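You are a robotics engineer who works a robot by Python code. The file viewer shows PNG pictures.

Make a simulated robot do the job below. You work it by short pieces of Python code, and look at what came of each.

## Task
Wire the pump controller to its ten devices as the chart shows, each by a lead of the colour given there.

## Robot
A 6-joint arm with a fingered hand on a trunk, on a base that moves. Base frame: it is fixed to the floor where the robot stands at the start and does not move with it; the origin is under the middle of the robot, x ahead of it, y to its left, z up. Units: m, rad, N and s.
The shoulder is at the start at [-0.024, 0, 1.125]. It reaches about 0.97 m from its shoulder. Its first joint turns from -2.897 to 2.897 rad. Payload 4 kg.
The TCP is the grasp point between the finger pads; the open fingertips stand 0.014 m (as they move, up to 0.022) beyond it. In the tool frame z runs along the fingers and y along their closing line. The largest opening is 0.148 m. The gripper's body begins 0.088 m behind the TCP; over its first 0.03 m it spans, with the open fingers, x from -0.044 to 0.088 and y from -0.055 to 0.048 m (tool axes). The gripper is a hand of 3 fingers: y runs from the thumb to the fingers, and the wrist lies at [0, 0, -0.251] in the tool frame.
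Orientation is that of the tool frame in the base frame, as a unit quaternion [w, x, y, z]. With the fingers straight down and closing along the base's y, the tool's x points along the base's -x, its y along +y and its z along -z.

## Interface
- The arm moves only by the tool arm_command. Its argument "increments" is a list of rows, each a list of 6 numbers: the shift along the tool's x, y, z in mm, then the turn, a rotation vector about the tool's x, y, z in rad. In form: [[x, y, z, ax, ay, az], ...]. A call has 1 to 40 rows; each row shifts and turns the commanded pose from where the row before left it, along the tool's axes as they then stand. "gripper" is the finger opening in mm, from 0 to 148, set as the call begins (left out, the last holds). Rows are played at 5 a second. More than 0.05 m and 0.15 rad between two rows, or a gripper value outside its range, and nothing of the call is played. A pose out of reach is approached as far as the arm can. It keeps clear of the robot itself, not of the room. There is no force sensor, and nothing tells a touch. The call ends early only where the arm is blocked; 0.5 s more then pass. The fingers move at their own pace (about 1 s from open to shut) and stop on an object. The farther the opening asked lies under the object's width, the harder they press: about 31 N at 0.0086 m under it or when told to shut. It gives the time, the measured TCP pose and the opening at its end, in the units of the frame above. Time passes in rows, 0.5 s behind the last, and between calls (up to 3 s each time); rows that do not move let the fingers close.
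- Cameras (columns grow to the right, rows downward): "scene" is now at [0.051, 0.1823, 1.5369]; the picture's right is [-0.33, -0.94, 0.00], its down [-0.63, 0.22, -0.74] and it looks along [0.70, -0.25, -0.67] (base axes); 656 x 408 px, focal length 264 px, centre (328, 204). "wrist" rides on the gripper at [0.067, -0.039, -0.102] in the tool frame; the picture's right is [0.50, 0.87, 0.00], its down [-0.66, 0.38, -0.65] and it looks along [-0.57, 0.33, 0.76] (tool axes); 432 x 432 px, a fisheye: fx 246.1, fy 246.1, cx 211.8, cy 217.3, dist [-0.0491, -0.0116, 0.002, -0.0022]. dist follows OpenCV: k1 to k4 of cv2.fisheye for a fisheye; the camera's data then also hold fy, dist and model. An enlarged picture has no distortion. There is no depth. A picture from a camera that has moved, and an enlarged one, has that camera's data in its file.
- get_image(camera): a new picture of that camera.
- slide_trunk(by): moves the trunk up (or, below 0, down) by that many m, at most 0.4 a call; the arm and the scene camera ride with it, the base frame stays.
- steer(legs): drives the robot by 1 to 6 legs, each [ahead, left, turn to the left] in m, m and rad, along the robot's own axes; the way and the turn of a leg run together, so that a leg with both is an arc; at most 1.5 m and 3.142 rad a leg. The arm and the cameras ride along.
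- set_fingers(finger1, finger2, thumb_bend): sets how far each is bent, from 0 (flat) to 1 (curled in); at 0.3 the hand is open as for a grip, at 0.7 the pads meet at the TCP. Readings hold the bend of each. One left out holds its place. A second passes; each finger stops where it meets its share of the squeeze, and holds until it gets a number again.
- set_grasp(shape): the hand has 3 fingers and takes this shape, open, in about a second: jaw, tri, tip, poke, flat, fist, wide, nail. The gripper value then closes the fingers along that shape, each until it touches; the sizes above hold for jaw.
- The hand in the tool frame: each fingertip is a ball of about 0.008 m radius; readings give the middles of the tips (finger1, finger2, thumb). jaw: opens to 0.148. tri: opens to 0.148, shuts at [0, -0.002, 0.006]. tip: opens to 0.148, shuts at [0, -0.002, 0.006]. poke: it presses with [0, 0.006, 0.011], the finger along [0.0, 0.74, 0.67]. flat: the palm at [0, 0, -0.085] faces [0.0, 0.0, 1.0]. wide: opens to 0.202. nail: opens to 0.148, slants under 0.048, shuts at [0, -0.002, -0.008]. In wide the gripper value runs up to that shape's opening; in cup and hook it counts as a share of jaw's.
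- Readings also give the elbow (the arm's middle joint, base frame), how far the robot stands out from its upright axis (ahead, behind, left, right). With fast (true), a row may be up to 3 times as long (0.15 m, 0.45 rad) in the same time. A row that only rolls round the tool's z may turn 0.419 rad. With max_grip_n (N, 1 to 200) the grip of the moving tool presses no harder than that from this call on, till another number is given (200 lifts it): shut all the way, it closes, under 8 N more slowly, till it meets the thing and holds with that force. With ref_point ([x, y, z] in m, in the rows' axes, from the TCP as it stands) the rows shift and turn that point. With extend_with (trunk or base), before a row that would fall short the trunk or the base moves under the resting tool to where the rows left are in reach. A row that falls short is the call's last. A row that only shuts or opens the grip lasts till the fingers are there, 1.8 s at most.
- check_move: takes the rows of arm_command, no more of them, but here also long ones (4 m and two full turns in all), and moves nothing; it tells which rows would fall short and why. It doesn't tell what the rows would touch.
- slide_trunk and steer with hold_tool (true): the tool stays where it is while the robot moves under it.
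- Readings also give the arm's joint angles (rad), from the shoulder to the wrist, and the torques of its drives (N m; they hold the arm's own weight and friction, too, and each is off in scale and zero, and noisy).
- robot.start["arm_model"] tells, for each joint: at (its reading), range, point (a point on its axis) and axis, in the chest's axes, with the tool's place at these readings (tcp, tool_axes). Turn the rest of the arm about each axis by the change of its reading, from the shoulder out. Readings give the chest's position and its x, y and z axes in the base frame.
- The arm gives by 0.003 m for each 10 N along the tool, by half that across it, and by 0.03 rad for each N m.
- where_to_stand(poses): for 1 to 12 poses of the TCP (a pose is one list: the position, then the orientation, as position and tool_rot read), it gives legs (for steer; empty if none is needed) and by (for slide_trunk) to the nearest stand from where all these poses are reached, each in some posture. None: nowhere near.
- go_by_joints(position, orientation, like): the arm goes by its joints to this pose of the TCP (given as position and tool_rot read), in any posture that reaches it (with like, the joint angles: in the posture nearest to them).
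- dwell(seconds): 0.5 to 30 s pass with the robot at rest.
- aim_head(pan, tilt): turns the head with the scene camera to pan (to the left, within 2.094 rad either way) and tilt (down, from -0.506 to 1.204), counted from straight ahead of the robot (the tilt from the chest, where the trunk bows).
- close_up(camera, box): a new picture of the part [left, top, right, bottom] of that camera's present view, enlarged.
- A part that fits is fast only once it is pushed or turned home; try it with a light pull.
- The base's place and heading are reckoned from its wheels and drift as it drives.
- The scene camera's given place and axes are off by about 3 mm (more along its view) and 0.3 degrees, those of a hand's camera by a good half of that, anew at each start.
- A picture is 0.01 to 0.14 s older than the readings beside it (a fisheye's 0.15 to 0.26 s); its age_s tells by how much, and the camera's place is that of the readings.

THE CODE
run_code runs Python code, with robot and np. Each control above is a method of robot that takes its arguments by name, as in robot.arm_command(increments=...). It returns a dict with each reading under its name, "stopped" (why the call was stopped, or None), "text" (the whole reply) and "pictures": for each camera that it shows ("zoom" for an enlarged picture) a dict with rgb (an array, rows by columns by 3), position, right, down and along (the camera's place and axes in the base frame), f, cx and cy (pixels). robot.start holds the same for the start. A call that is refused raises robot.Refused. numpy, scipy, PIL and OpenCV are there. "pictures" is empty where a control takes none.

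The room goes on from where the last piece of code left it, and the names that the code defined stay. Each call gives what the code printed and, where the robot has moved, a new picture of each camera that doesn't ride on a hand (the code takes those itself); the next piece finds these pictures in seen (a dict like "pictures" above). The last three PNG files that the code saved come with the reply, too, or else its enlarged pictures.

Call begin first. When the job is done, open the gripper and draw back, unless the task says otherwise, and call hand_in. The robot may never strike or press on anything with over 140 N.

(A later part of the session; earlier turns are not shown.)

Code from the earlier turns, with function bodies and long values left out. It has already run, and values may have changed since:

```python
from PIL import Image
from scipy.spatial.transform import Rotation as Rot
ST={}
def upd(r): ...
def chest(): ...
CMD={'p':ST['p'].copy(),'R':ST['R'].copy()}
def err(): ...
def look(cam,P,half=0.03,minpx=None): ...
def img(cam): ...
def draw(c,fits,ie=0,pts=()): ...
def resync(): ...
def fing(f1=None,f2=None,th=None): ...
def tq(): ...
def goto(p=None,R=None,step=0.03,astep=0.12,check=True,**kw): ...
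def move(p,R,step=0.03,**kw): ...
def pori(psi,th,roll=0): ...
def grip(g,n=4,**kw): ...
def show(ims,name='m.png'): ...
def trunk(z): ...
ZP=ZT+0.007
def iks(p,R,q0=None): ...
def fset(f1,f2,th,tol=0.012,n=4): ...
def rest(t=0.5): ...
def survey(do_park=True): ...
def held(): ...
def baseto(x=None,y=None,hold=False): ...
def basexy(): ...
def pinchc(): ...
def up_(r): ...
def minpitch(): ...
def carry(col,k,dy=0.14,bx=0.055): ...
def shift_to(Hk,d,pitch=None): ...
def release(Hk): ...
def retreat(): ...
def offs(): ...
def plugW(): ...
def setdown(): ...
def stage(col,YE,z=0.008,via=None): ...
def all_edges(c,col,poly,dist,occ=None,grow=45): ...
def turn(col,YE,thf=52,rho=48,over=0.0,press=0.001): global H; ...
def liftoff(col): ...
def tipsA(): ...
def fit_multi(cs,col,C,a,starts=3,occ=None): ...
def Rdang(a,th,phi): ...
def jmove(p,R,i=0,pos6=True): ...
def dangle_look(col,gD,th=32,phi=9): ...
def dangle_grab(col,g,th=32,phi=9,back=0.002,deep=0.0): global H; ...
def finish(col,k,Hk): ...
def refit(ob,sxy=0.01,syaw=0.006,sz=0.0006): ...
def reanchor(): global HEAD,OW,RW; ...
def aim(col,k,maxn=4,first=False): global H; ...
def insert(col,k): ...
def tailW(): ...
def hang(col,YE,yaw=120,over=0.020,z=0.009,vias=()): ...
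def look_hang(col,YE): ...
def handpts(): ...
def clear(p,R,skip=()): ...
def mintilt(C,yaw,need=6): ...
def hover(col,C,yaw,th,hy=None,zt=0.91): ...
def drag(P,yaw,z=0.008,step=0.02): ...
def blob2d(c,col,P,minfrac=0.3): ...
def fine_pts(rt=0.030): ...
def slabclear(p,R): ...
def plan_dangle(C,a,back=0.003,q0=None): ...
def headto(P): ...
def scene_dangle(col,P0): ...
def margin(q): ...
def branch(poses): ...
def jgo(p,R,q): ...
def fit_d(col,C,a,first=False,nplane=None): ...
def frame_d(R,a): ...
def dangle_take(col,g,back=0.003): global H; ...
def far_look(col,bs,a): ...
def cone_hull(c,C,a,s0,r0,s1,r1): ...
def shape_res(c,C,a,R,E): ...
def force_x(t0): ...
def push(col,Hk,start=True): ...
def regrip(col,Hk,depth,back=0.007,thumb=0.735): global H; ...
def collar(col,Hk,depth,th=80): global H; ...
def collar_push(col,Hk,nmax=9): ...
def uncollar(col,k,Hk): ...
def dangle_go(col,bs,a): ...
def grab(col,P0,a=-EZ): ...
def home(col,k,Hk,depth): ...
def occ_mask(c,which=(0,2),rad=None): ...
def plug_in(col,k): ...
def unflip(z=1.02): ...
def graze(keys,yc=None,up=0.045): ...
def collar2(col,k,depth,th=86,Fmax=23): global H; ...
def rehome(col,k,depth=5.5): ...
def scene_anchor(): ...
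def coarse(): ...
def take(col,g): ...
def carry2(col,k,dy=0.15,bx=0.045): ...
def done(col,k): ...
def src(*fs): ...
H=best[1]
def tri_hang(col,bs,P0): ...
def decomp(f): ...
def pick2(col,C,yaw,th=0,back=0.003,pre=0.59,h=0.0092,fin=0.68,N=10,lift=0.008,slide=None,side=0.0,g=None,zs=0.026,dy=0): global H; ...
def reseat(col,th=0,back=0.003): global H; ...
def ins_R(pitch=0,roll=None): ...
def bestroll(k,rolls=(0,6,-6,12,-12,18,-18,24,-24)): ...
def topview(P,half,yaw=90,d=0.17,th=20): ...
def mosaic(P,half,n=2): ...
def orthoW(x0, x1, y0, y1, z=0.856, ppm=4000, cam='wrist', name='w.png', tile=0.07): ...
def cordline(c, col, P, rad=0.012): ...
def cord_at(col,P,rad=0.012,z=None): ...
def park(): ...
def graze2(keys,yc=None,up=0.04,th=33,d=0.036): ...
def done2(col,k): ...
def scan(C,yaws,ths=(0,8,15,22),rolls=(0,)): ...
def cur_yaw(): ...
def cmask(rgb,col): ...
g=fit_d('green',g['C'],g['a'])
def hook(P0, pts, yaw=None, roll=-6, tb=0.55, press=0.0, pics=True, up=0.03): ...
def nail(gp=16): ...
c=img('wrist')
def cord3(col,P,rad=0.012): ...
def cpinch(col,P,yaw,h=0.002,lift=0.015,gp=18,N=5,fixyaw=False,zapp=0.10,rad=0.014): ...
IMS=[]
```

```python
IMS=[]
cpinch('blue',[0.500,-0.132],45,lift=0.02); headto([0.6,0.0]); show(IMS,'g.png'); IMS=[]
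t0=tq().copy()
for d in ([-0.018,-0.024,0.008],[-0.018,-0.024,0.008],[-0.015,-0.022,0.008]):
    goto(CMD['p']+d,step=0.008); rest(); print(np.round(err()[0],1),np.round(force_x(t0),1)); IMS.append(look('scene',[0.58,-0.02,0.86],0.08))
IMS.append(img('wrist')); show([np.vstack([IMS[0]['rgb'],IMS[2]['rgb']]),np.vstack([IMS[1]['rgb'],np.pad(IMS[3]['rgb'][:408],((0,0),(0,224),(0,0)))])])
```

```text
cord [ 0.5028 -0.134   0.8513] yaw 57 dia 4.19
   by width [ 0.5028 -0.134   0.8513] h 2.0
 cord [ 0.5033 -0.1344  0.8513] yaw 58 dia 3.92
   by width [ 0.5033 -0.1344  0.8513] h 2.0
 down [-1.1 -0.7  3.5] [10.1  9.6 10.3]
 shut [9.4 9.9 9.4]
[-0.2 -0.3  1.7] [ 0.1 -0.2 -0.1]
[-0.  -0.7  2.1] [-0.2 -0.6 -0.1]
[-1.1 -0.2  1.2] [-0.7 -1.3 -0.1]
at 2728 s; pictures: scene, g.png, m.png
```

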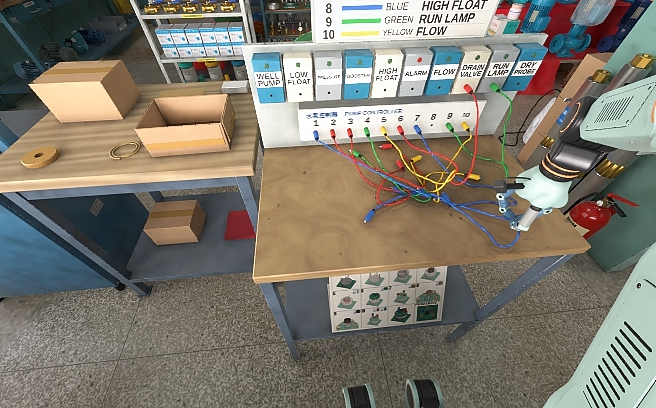

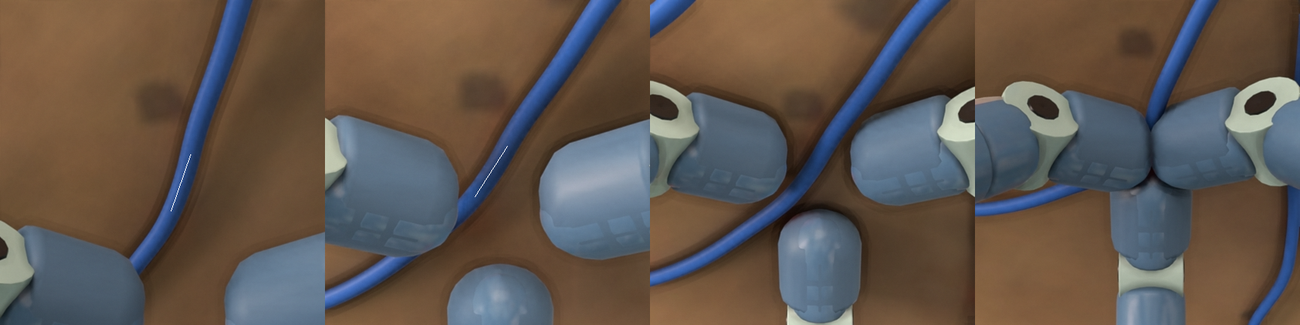

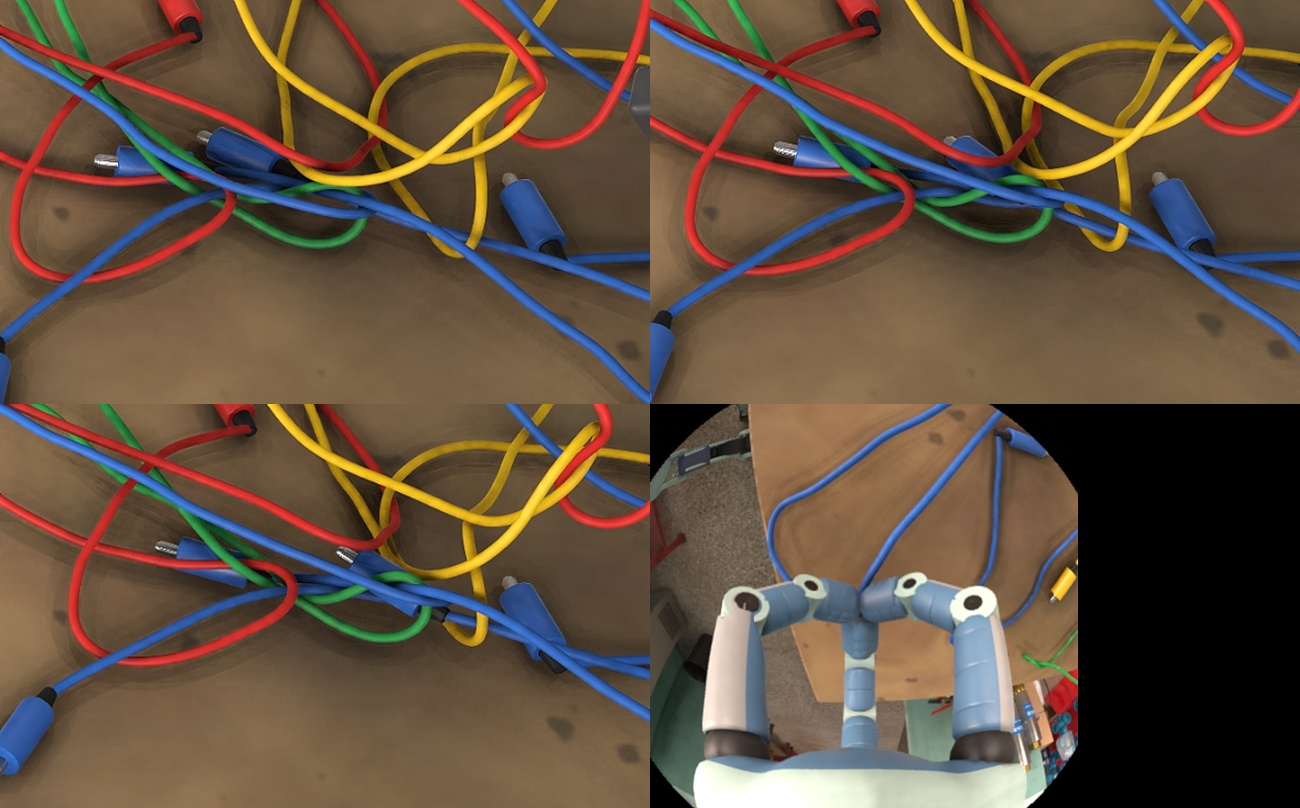

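```python
IMS=[]
def quad(ims,name='m.png'):
    a=[i['rgb'] if isinstance(i,dict) else i for i in ims]; a=[np.pad(x[:408],((0,max(0,408-x.shape[0])),(0,656-x.shape[1]),(0,0))) for x in a]
    while len(a)%2: a.append(a[0]*0)
    Image.fromarray(np.vstack([np.hstack(a[i:i+2]) for i in range(0,len(a),2)])).save(name)
for d in ([-0.008,-0.022,0.012],[-0.008,-0.022,0.012],[-0.008,-0.022,0.012]):
    goto(CMD['p']+d,step=0.008); rest(); F_=force_x(t0); print(np.round(CMD['p'],3),np.round(F_,1)); IMS.append(look('scene',[0.56,-0.05,0.86],0.08))
    if np.linalg.norm(F_)>4: break
IMS.append(img('wrist')); quad(IMS)
```

```text
[ 0.447 -0.228  0.904] [ 0.  -0.4 -0.1]
[ 0.439 -0.25   0.916] [ 0.  -0.4  0.3]
[ 0.431 -0.272  0.928] [-0.3 -0.7  0.4]
at 2733 s; pictures: scene, m.png
```

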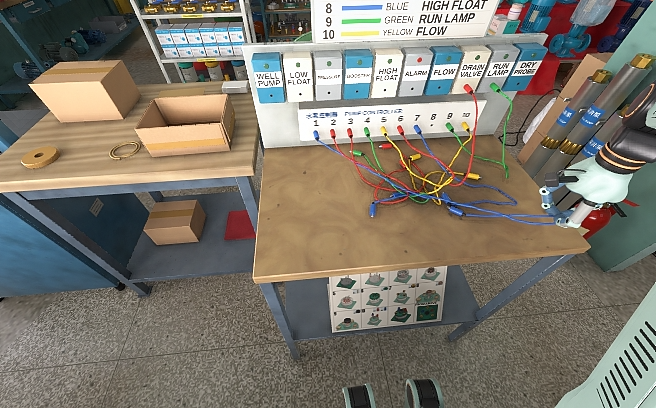

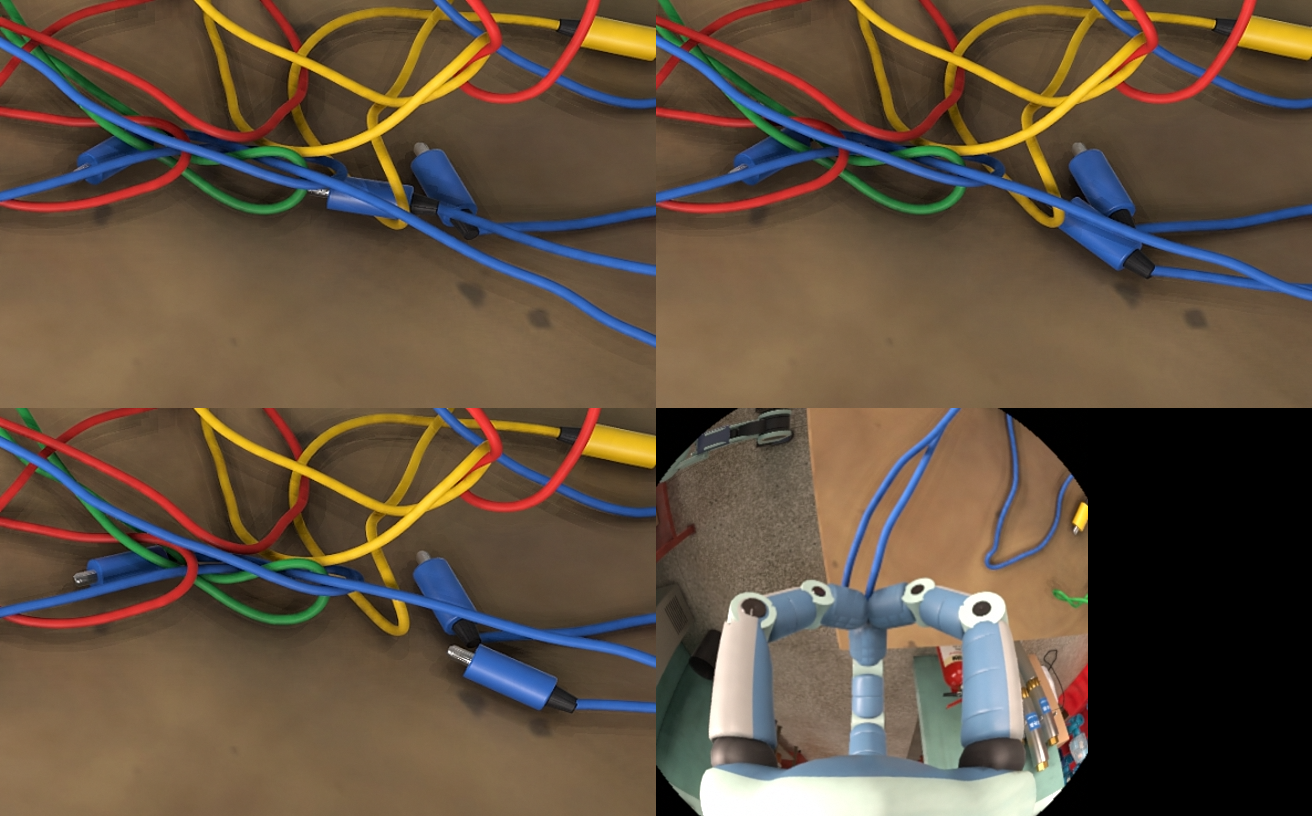

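```python
IMS=[]
for d in ([-0.004,-0.018,0.018],[-0.004,-0.018,0.018],[-0.003,-0.015,0.025],[-0.002,-0.010,0.03]):
    goto(CMD['p']+d,step=0.008); rest(); F_=force_x(t0); print(np.round(CMD['p'],3),np.round(F_,1)); IMS.append(look('scene',[0.56,-0.03,0.87],0.09))
    if np.linalg.norm(F_)>4: break
quad(IMS)
```

```text
[ 0.427 -0.29   0.946] [-0.3 -1.   1.3]
[ 0.423 -0.308  0.964] [-0.5 -1.2  1.4]
[ 0.42  -0.323  0.989] [-0.4 -1.1  2.1]
[ 0.418 -0.333  1.019] [-0.4 -1.   2.1]
at 2740 s; pictures: scene, m.png
```

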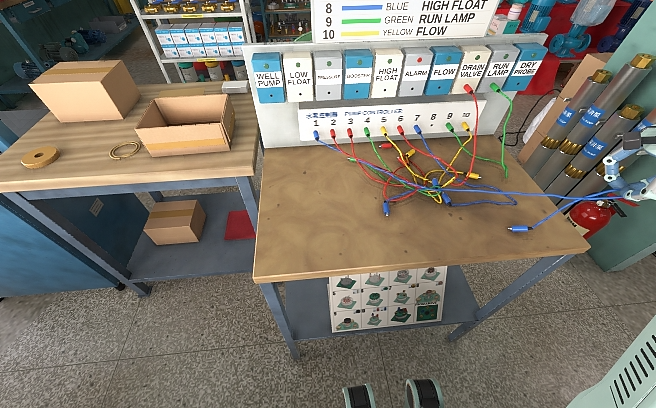

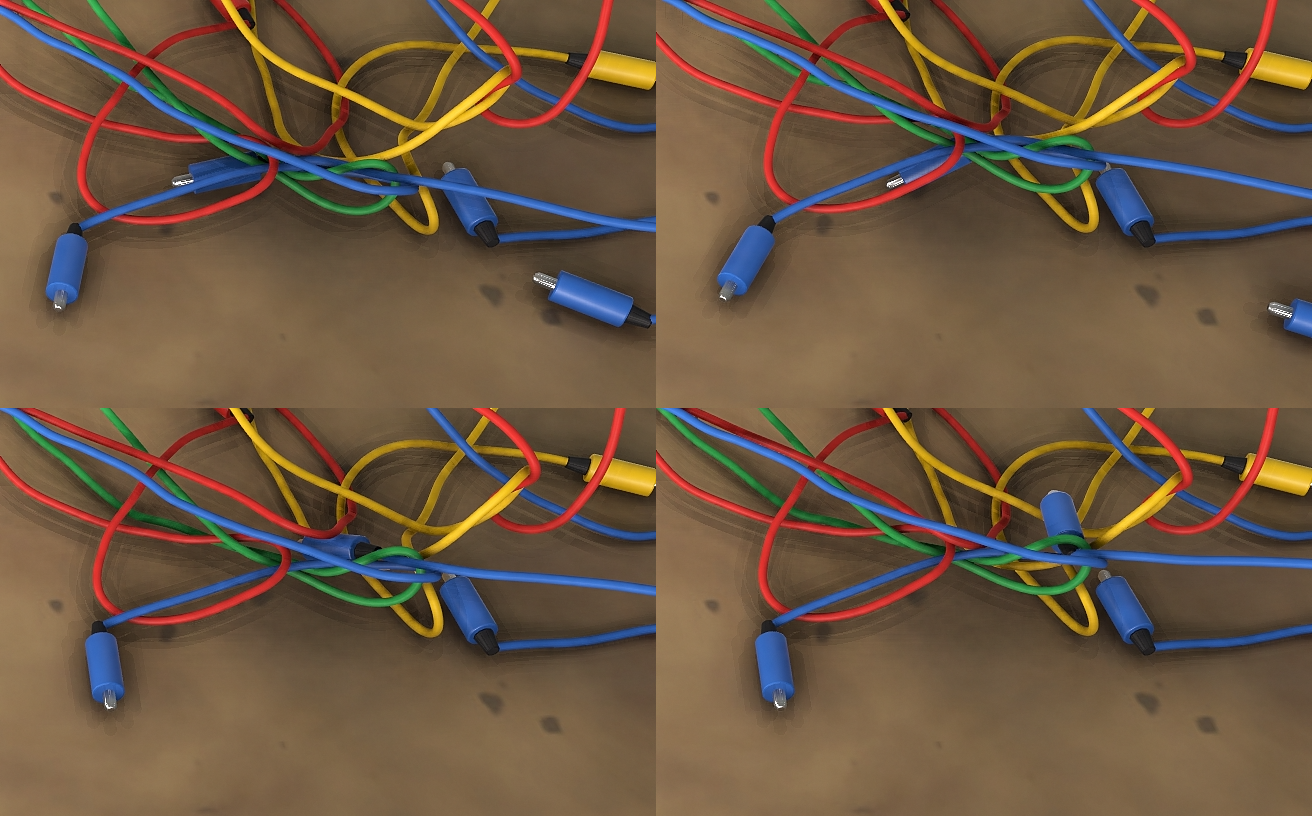

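```python
IMS=[]; t0=tq().copy()
for d in ([-0.008,-0.006,0.028],[-0.008,-0.006,0.028],[-0.006,-0.004,0.028]):
    goto(CMD['p']+d,step=0.008); rest(); F_=force_x(t0); print(np.round(CMD['p'],3),np.round(F_,1)); IMS.append(look('scene',[0.54,-0.07,0.88],0.11))
    if np.linalg.norm(F_)>3.5: break
IMS.append(img('wrist')); quad(IMS)
```

```text
[ 0.41  -0.339  1.047] [-0.2 -0.1  0.3]
[ 0.402 -0.345  1.075] [-0.4 -0.5  0.1]
[ 0.396 -0.349  1.103] [-0.   0.1 -0.3]
at 2746 s; pictures: scene, m.png
```

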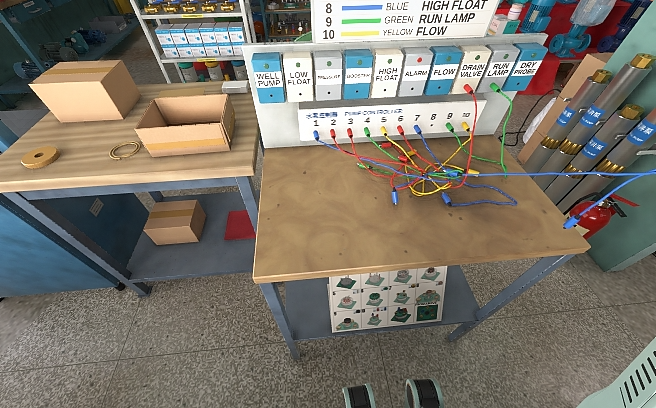

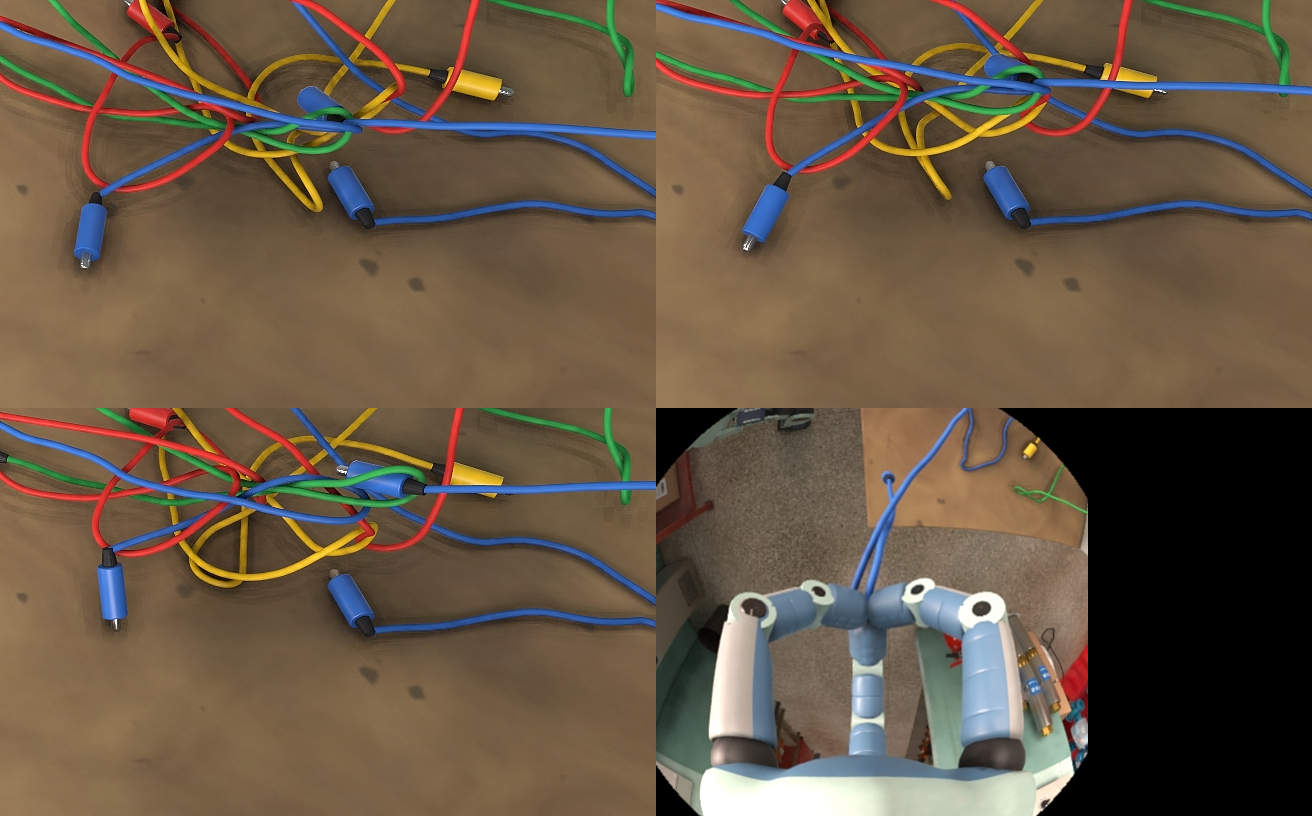

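```python
IMS=[]; t0=tq().copy()
for P in ([0.41,-0.352,1.135],[0.43,-0.352,1.17]):
    goto(P,step=0.008); rest(); F_=force_x(t0); print(np.round(CMD['p'],3),np.round(F_,1)); IMS.append(look('scene',[0.54,-0.10,0.88],0.16))
    if np.linalg.norm(F_)>3.5: break
IMS.append(img('wrist')); quad(IMS)
```

```text
[ 0.41  -0.352  1.135] [-0.2 -0.1  0.3]
Traceback (most recent call last):
  File "code284", line 3, in <module>
    goto(P,step=0.008); rest(); F_=force_x(t0); print(np.round(CMD['p'],3),np.round(F_,1)); IMS.append(look('scene',[0.54,-0.10,0.88],0.16))
    ~~~~^^^^^^^^^^^^^^
  File "code37", line 30, in goto
    if qs is None: raise RuntimeError('path not ok')
                   ^^^^^^^^^^^^^^^^^^^^^^^^^^^^^^^^^
RuntimeError: path not ok
at 2749 s; pictures: scene, 4842_zoom.png
```

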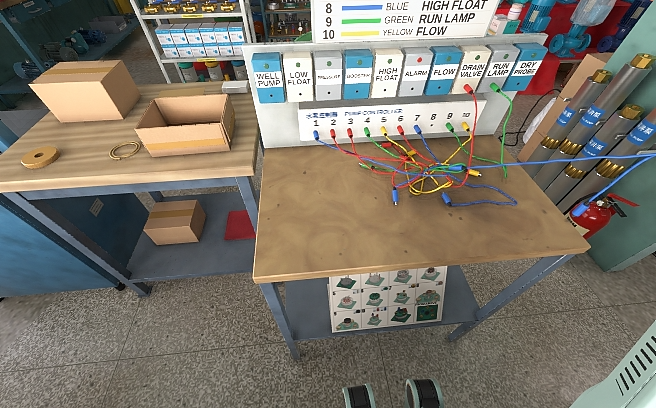

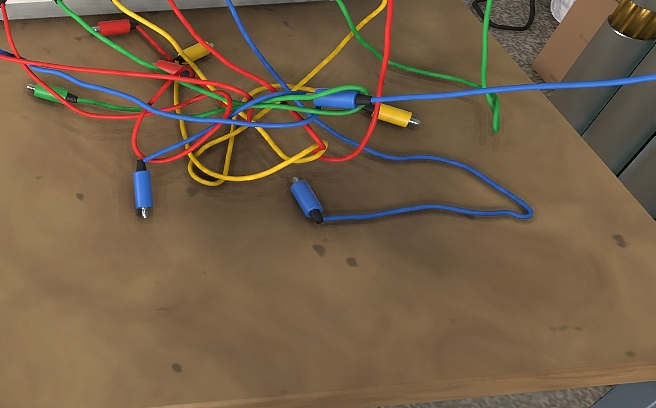

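```python
IMS=[]; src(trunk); 
for dz in (0.035,0.035):
    upd(robot.slide_trunk(by=dz)); resync(); rest(); print(np.round(CMD['p'],3),np.round(ST['p'],3),chest()[0]); IMS.append(look('scene',[0.54,-0.10,0.90],0.16))
quad(IMS)
```

```text
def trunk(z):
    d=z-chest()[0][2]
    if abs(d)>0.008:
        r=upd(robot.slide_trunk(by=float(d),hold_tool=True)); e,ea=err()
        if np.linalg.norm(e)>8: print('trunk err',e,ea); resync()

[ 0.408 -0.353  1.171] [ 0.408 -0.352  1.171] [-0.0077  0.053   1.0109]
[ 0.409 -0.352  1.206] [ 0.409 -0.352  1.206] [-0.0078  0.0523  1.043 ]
at 2754 s; pictures: scene, m.png
```

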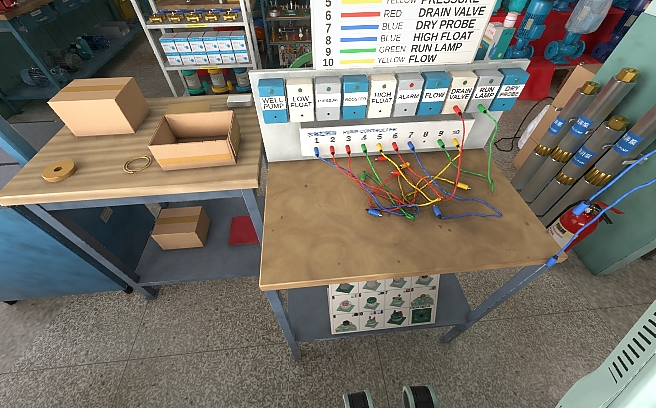

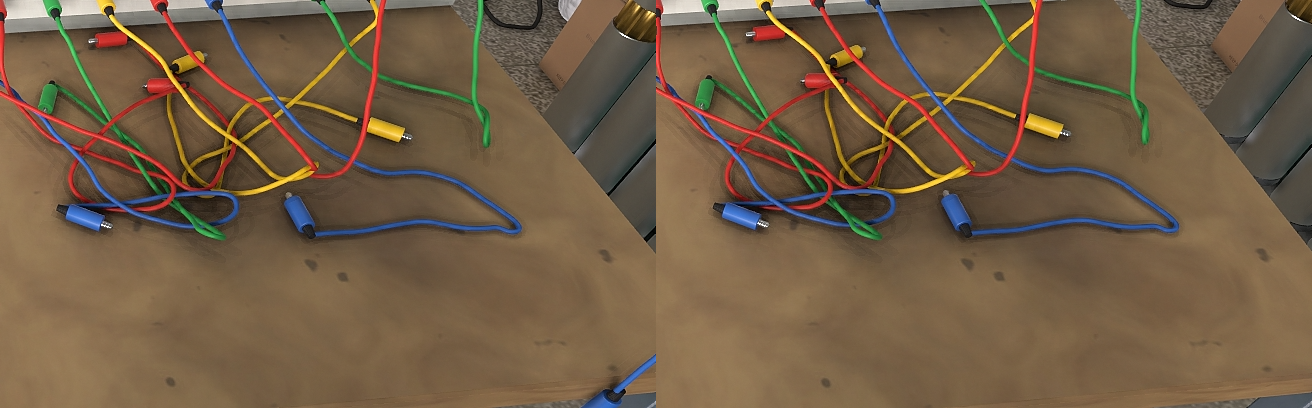

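```python
IMS=[]
goto([0.42,-0.30,1.225],step=0.012); baseto(0.0,0.10,hold=True); print(basexy()); goto([0.40,-0.20,1.225],step=0.015); goto([0.385,-0.12,1.22],step=0.012); upd(robot.dwell(seconds=2))
headto([0.4,-0.12]); IMS=[look('scene',[0.385,-0.12,0.95],0.16),img('wrist')]; quad(IMS); print(np.round(ST['q'],2))
```

```text
[0.0316 0.0768]
[0.56 0.01 0.   1.32 0.09 1.67 0.02]
at 2765 s; pictures: scene, m.png
```

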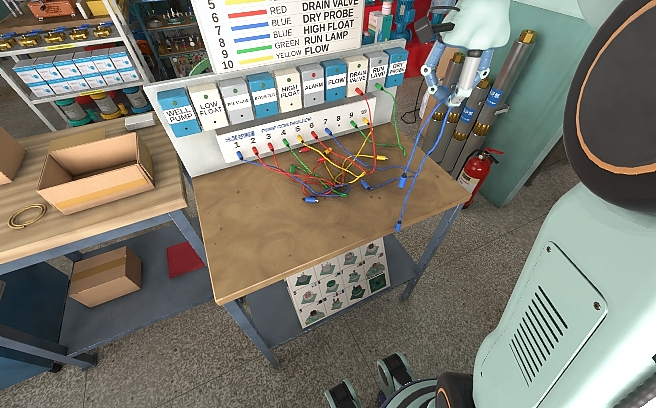

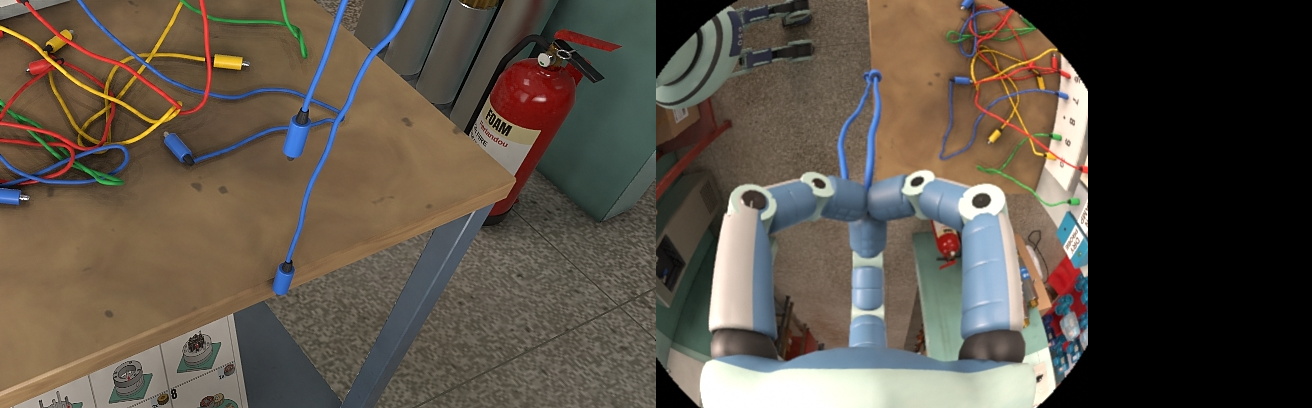

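```python
IMS=[]
goto([0.358,-0.12,1.22],step=0.008); upd(robot.dwell(seconds=1.5)); goto([0.358,-0.12,1.155],step=0.01); IMS.append(look('scene',[0.385,-0.11,0.90],0.14))
goto([0.42,-0.12,1.15],step=0.012); goto([0.49,-0.115,1.11],step=0.012); IMS.append(look('scene',[0.42,-0.11,0.90],0.14))
goto([0.52,-0.07,1.06],step=0.012); goto([0.51,0.0,1.00],step=0.012); rest(); IMS.append(look('scene',[0.44,-0.07,0.88],0.14)); IMS.append(img('wrist')); quad(IMS)
```

```text
at 2779 s; pictures: scene, m.png
```

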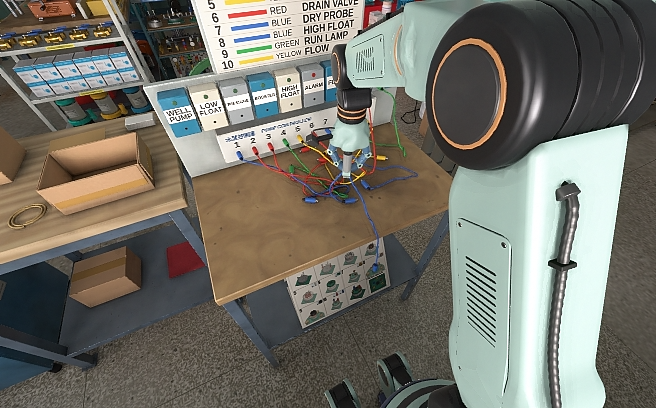

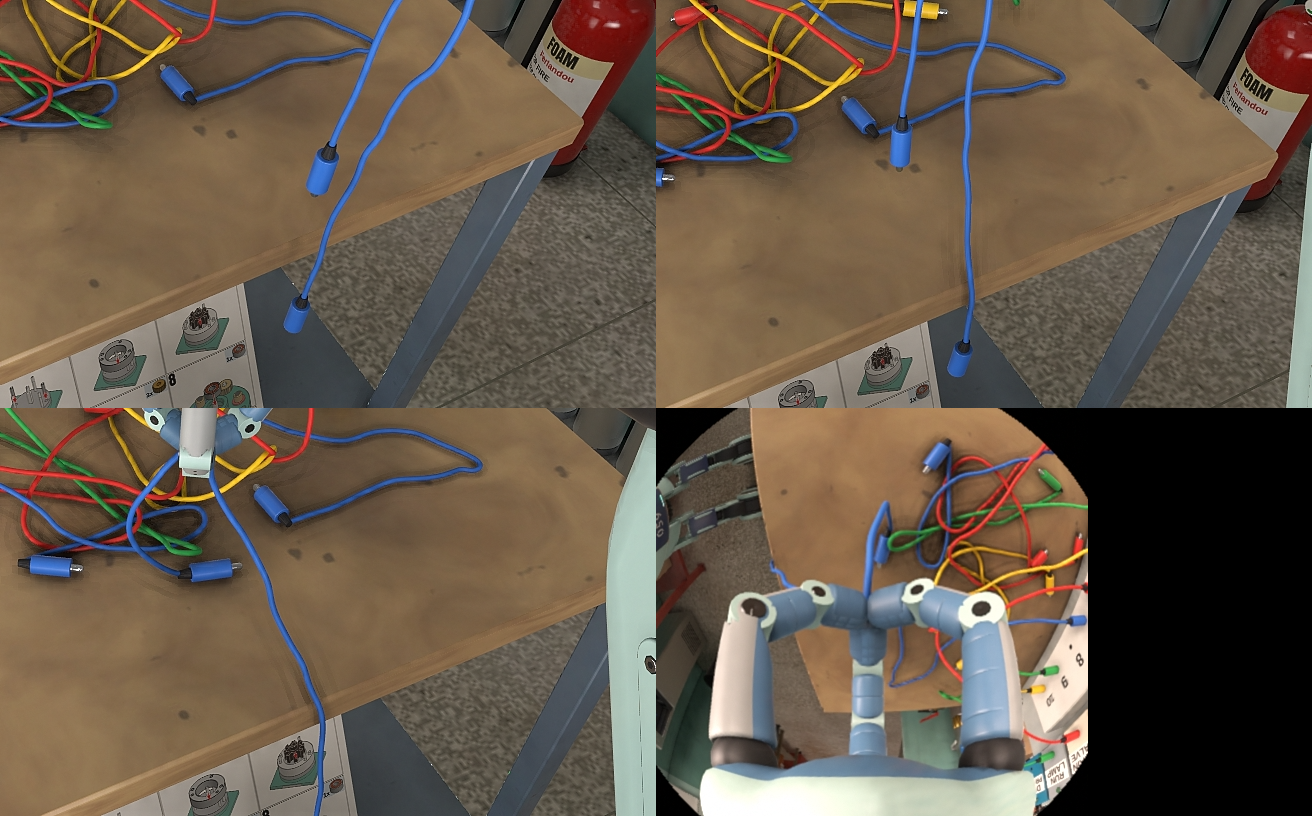

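```python
IMS=[]
goto([0.47,0.04,1.09],step=0.012); goto([0.46,0.14,1.10],step=0.012); goto([0.47,0.25,1.10],step=0.012); IMS.append(look('scene',[0.42,0.2,0.90],0.14))
baseto(0.03,0.28,hold=True); headto([0.45,0.25])
goto([0.56,0.275,1.05],step=0.012); goto([0.62,0.29,0.96],step=0.012); rest(); IMS.append(look('scene',[0.48,0.25,0.86],0.16))
goto([0.65,0.295,0.885],step=0.012); rest(); IMS.append(look('scene',[0.48,0.25,0.86],0.16)); IMS.append(img('wrist')); quad(IMS)
```

```text
at 2801 s; pictures: scene, m.png
```

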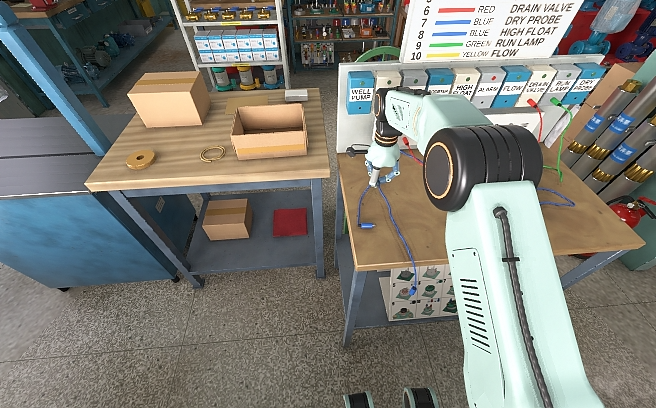

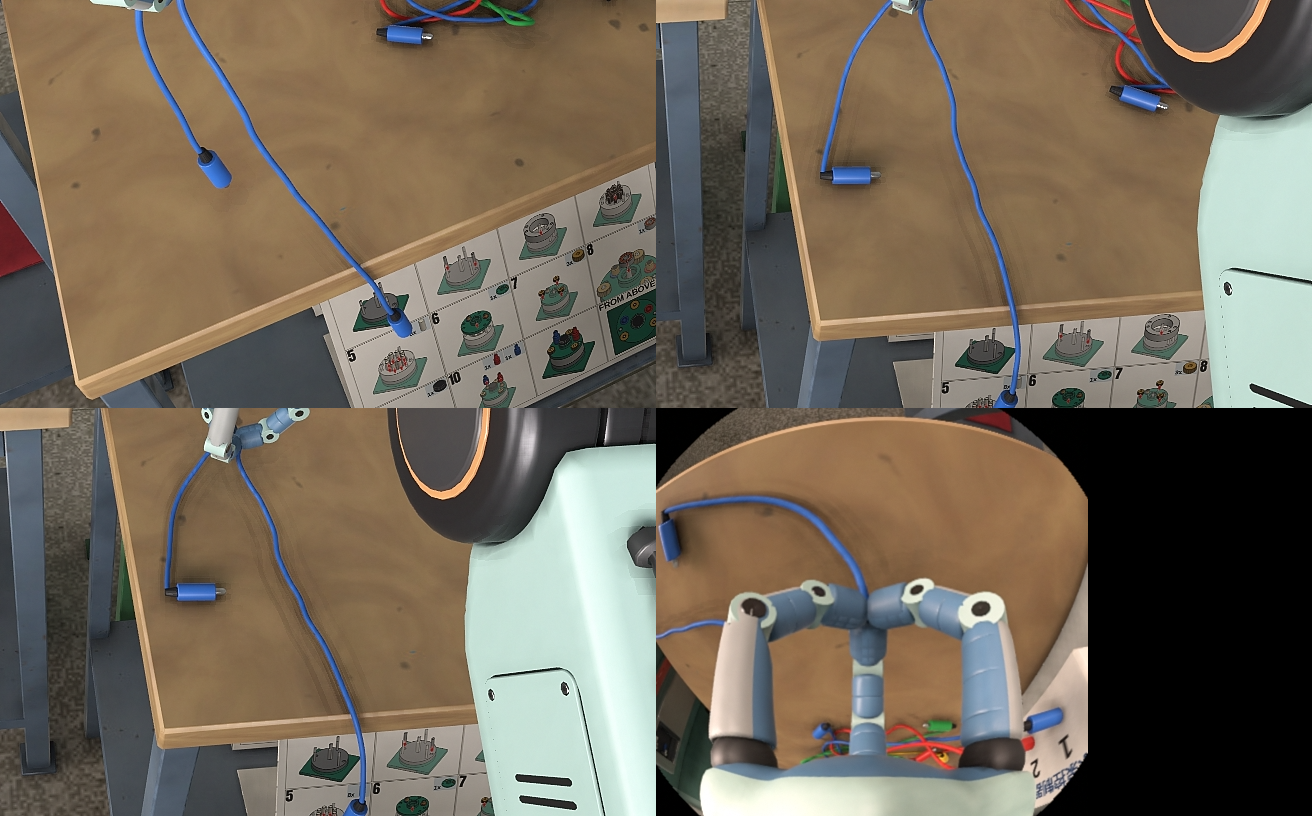

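```python
IMS=[]; print(ST['r']['trunk travel left (down, up)'],chest()[0],np.round(ST['q'],2))
goto([0.60,0.29,1.0],step=0.012); goto([0.54,0.28,1.15],step=0.012); trunk(1.10); goto([0.54,0.28,1.27],step=0.01); upd(robot.dwell(seconds=1.5)); headto([0.5,0.25])
IMS.append(look('scene',[0.52,0.27,0.95],0.2)); print(np.round(ST['q'],2),chest()[0],clear(np.array([0.70,0.325,1.27]),CMD['R']),iks(np.array([0.70,0.325,1.27]),CMD['R'])); IMS.append(img('wrist')); quad(IMS)
```

```text
[-0.19, 0.126] [-0.038   0.2846  1.0448] [-0.02  0.76  0.    1.01 -0.    1.19  0.58]
[0.01 0.35 0.   0.82 0.   1.81 0.56] [-0.0333  0.2849  1.0973] (np.float64(32.7), 'panel') []
at 2814 s; pictures: scene, m.png
```

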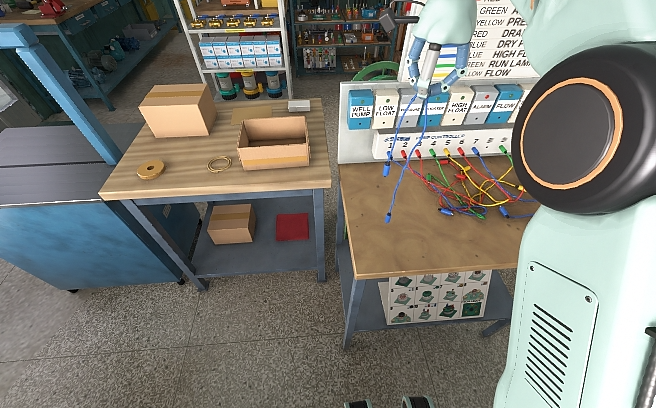

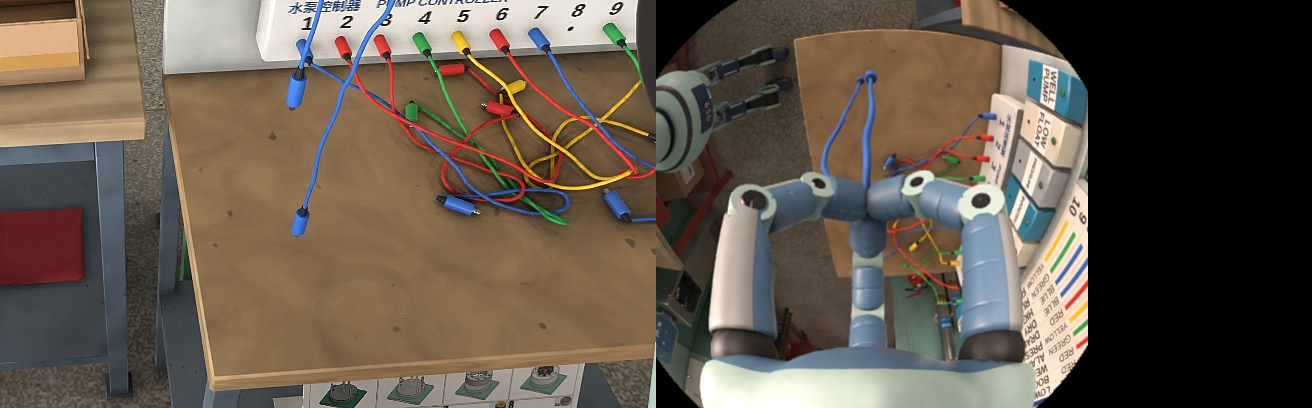

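```python
IMS=[]; R0=CMD['R'].copy(); Rt=Rot.from_rotvec([0,-np.radians(28),0]).as_matrix()@R0; print(np.round(Rt[:,2],2),iks(np.array([0.705,0.30,1.25]),Rt),clear(np.array([0.705,0.30,1.25]),Rt))
goto([0.60,0.29,1.26],Rt,step=0.012,astep=0.06); goto([0.705,0.30,1.255],Rt,step=0.010); upd(robot.dwell(seconds=2)); IMS.append(look('scene',[0.68,0.29,0.92],0.14))
goto([0.695,0.295,1.21],Rt,step=0.008); goto([0.65,0.27,1.17],Rt,step=0.01); IMS.append(look('scene',[0.66,0.29,0.88],0.14))
goto([0.56,0.215,1.10],R0,step=0.012,astep=0.06); goto([0.50,0.18,1.02],step=0.012); rest(); IMS.append(look('scene',[0.58,0.24,0.88],0.16)); IMS.append(img('wrist')); quad(IMS)
```

```text
[ 0.46  0.   -0.89] [array([-0.0364,  0.5136,  0.    ,  0.6859, -0.0184,  1.3013,  0.6012])] (np.float64(54.0), 'panel')
at 2832 s; pictures: scene, m.png
```

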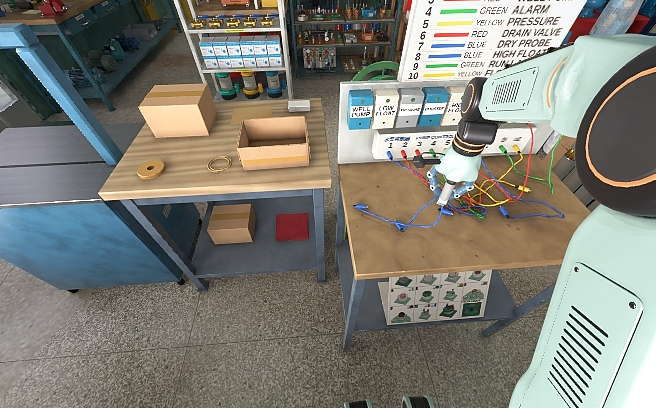

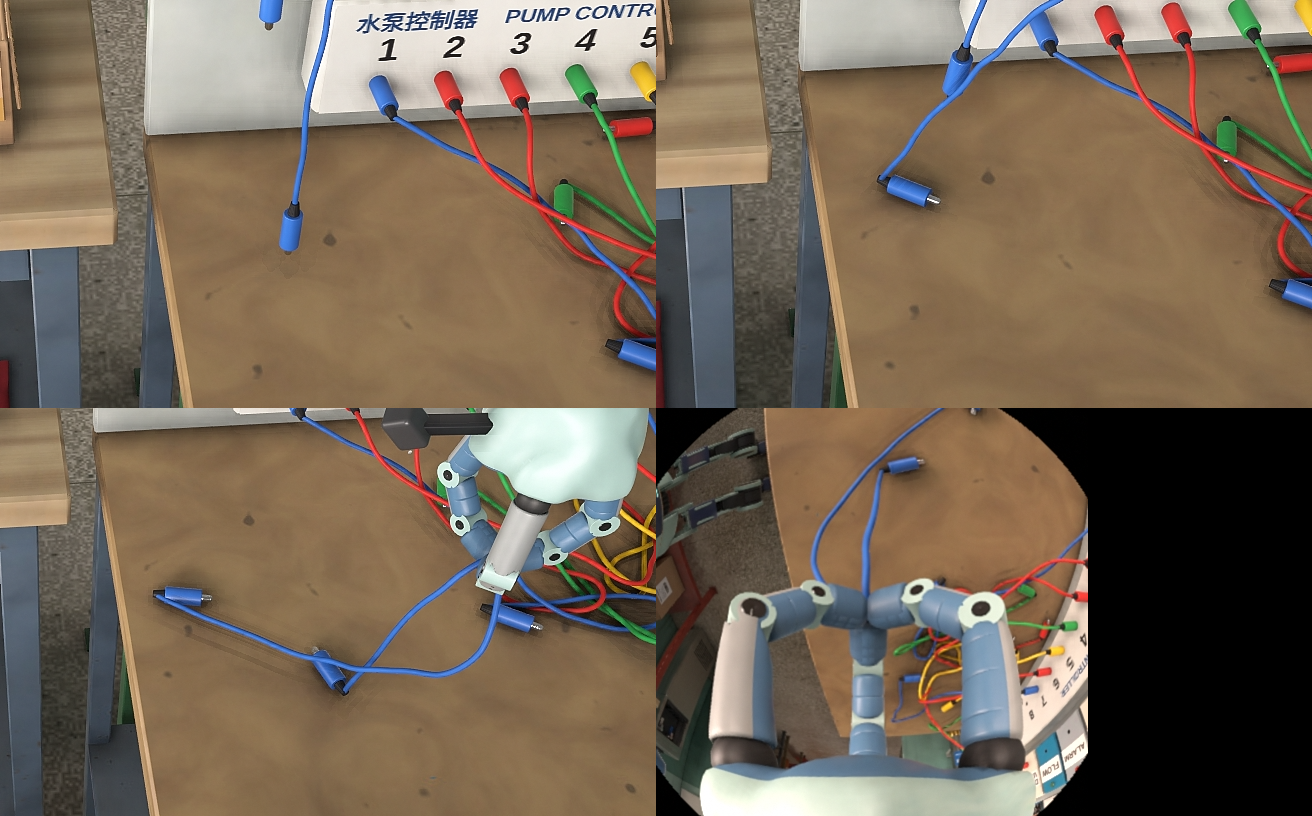

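```python
IMS=[]
goto([0.485,0.11,0.94],step=0.012); goto([0.475,0.045,0.885],step=0.012); goto([0.475,0.03,0.862],step=0.008); grip(30); goto(CMD['p']+[0,0,0.09]); IMS.append(img('wrist')); trunk(0.975); baseto(0.05,0.2); coarse(); b=survey()
```

```text
coarse drift [0.3 6.6]
red [ 0.736 -0.032] 65 2138
red [ 0.733 -0.118] -142 688
blue [0.584 0.08 ] -128 1710
blue [ 0.573 -0.102] -4 1514
blue [0.54  0.311] -42 1440
blue [0.535 0.204] -1 1143
green [0.742 0.083] 157 901
green [ 0.679 -0.325] 171 751
green [ 0.559 -0.02 ] -134 640
yellow [ 0.777 -0.067] -61 1769
yellow [ 0.697 -0.175] -125 1488
yellow [ 0.661 -0.226] -48 1132
at 2854 s; pictures: scene, o.png
```

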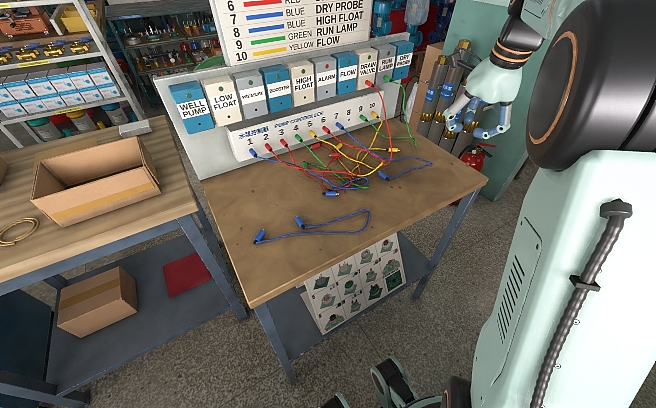

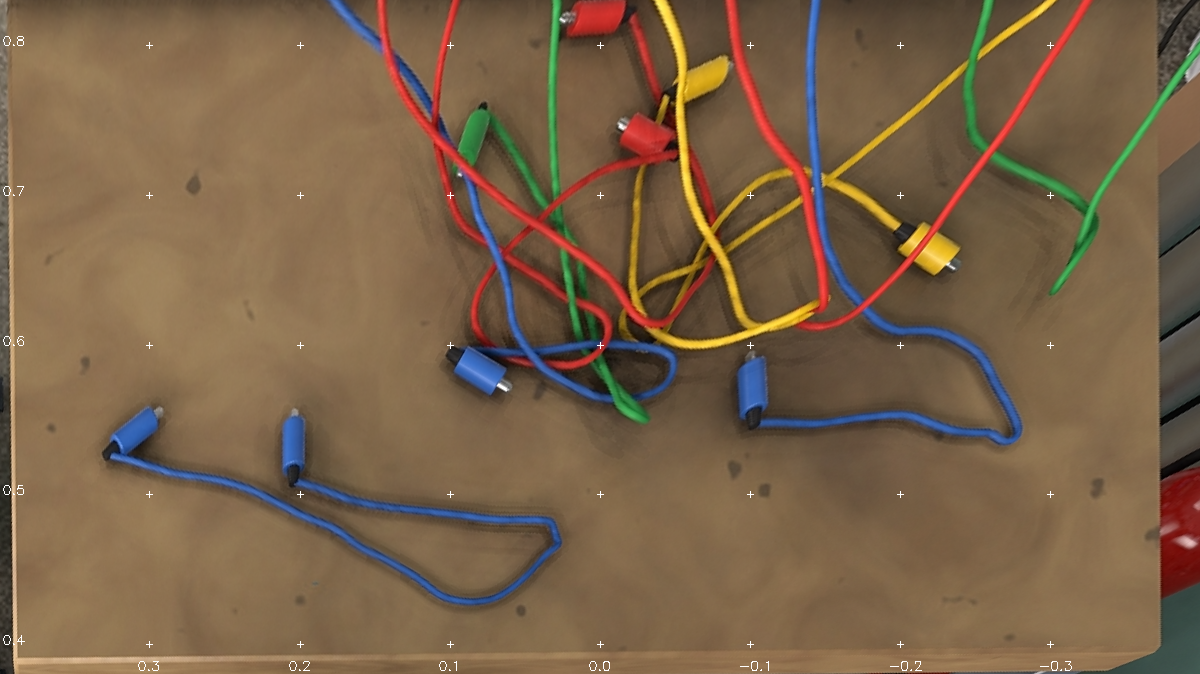

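```python
IMS=[]
def jaw():
    if ST['r']['shape']!='jaw': upd(robot.set_grasp(shape='jaw'))
    grip(40,max_grip_n=10); fset(0.705,0.705,0.55,tol=0.016,n=3)
move([0.50,0.2,1.0],pori(-30,0)); jaw(); print(np.round(ST['r']['fingertips'],4).tolist())
ok=pick2('blue',[0.54,0.311],-42,th=0,back=0.003); print(ok)
if ok:
    for v in [(0.60,0.32,0,0.006),(0.66,0.33,45,0.006),(0.70,0.335,62,0.005)]:
        drag(v[:2],v[2],v[3]); print(v,held())
    setdown(); fing(None,None,0.55); goto(CMD['p']+[-0.002,0,0.05]); goto(CMD['p']+[-0.06,0,0.03])
IMS.append(img('wrist')); show(IMS)
```

```text
[[0.0079, 0.004, 0.006], [-0.0078, 0.004, 0.0062], [0.0002, -0.0347, 0.0063]]
hover C [0.5392 0.3112 0.8575] yaw -51.3 pitch 0.1 n 105 med 0.21
 down err [-1.6 -1.8  2.3]
pick True z 9.4 th_rel -10.2 beta 5.7 th(0.4 -11.3 1.4) f2(-5.0 13.7 4.0) f1(9.3 12.5 -0.0) [12.6 12.7 12.3] [11.1 12.7 12.5]
True
(0.6, 0.32, 0, 0.006) True
(0.66, 0.33, 45, 0.006) True
Traceback (most recent call last):
  File "code292", line 9, in <module>
    drag(v[:2],v[2],v[3]); print(v,held())
    ~~~~^^^^^^^^^^^^^^^^^
  File "code161", line 25, in drag
    if e>1e-3 or not inlim(q) or clear(pp,RR)[0]<2: raise RuntimeError('drag path not ok %s %s'%(np.round(q,2),clear(pp,RR)))
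                                                    ^^^^^^^^^^^^^^^^^^^^^^^^^^^^^^^^^^^^^^^^^^^^^^^^^^^^^^^^^^^^^^^^^^^^^^^^^
RuntimeError: drag path not ok [-0.26  1.06  0.    0.23 -0.18  1.78  0.82] (np.float64(43.9), 'panel')
at 2879 s; pictures: scene, 4965_zoom.png, 4971_zoom.png, 4979_zoom.png
```

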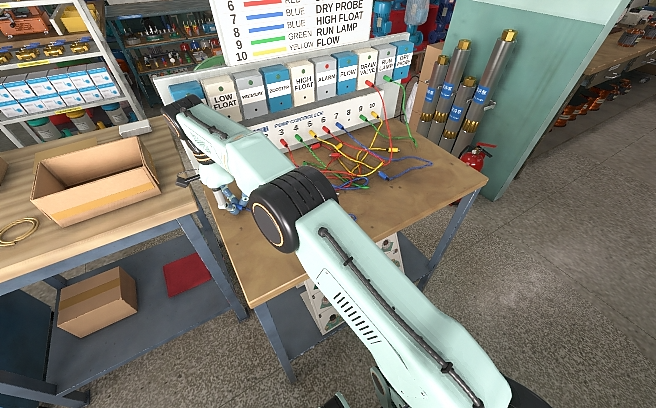

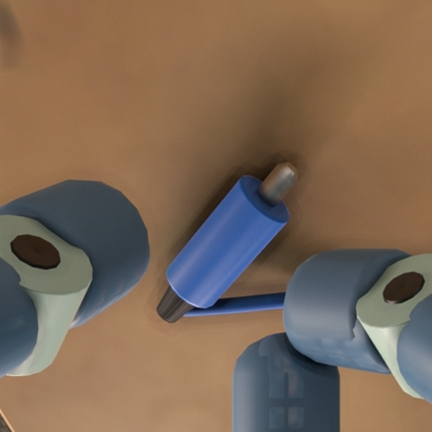

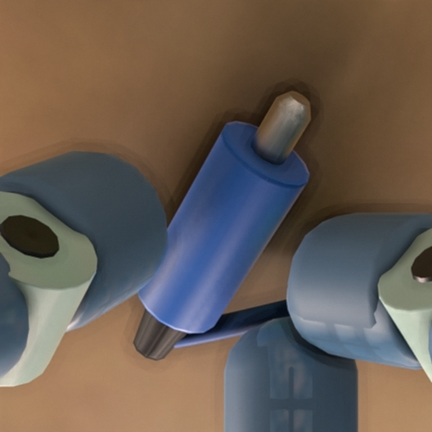

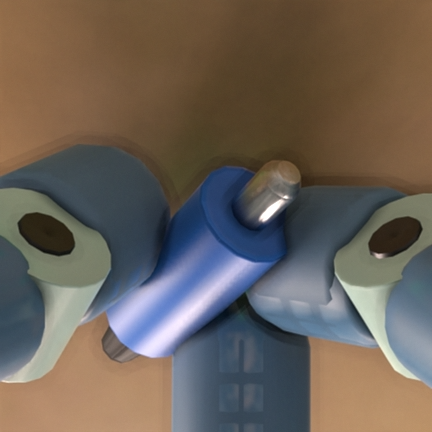

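```python
IMS=[]
R=pori(55,0); P=np.array([0.695,0.335,ZP+0.006]); print(clear(P-R@H[0],R)); goto(P-R@H[0],R,step=0.012); print(held())
goto(CMD['p']-[0,0,0.003]); fing(None,None,0.55); goto(CMD['p']+[-0.001,0,0.05]); IMS.append(img('wrist')); goto(CMD['p']+[-0.08,-0.03,0.03])
g,c=hover('blue',[0.535,0.204],0,0); IMS+=[draw(c,[g]),img('wrist')]; IMS.append(look('scene',[0.58,0.22,0.86],0.18)); quad(IMS)
```

```text
(np.float64(29.7), 'panel')
True
Traceback (most recent call last):
  File "code293", line 3, in <module>
    goto(CMD['p']-[0,0,0.003]); fing(None,None,0.55); goto(CMD['p']+[-0.001,0,0.05]); IMS.append(img('wrist')); goto(CMD['p']+[-0.08,-0.03,0.03])
                                                      ~~~~^^^^^^^^^^^^^^^^^^^^^^^^^^
  File "code37", line 30, in goto
    if qs is None: raise RuntimeError('path not ok')
                   ^^^^^^^^^^^^^^^^^^^^^^^^^^^^^^^^^
RuntimeError: path not ok
at 2882 s; pictures: scene
```

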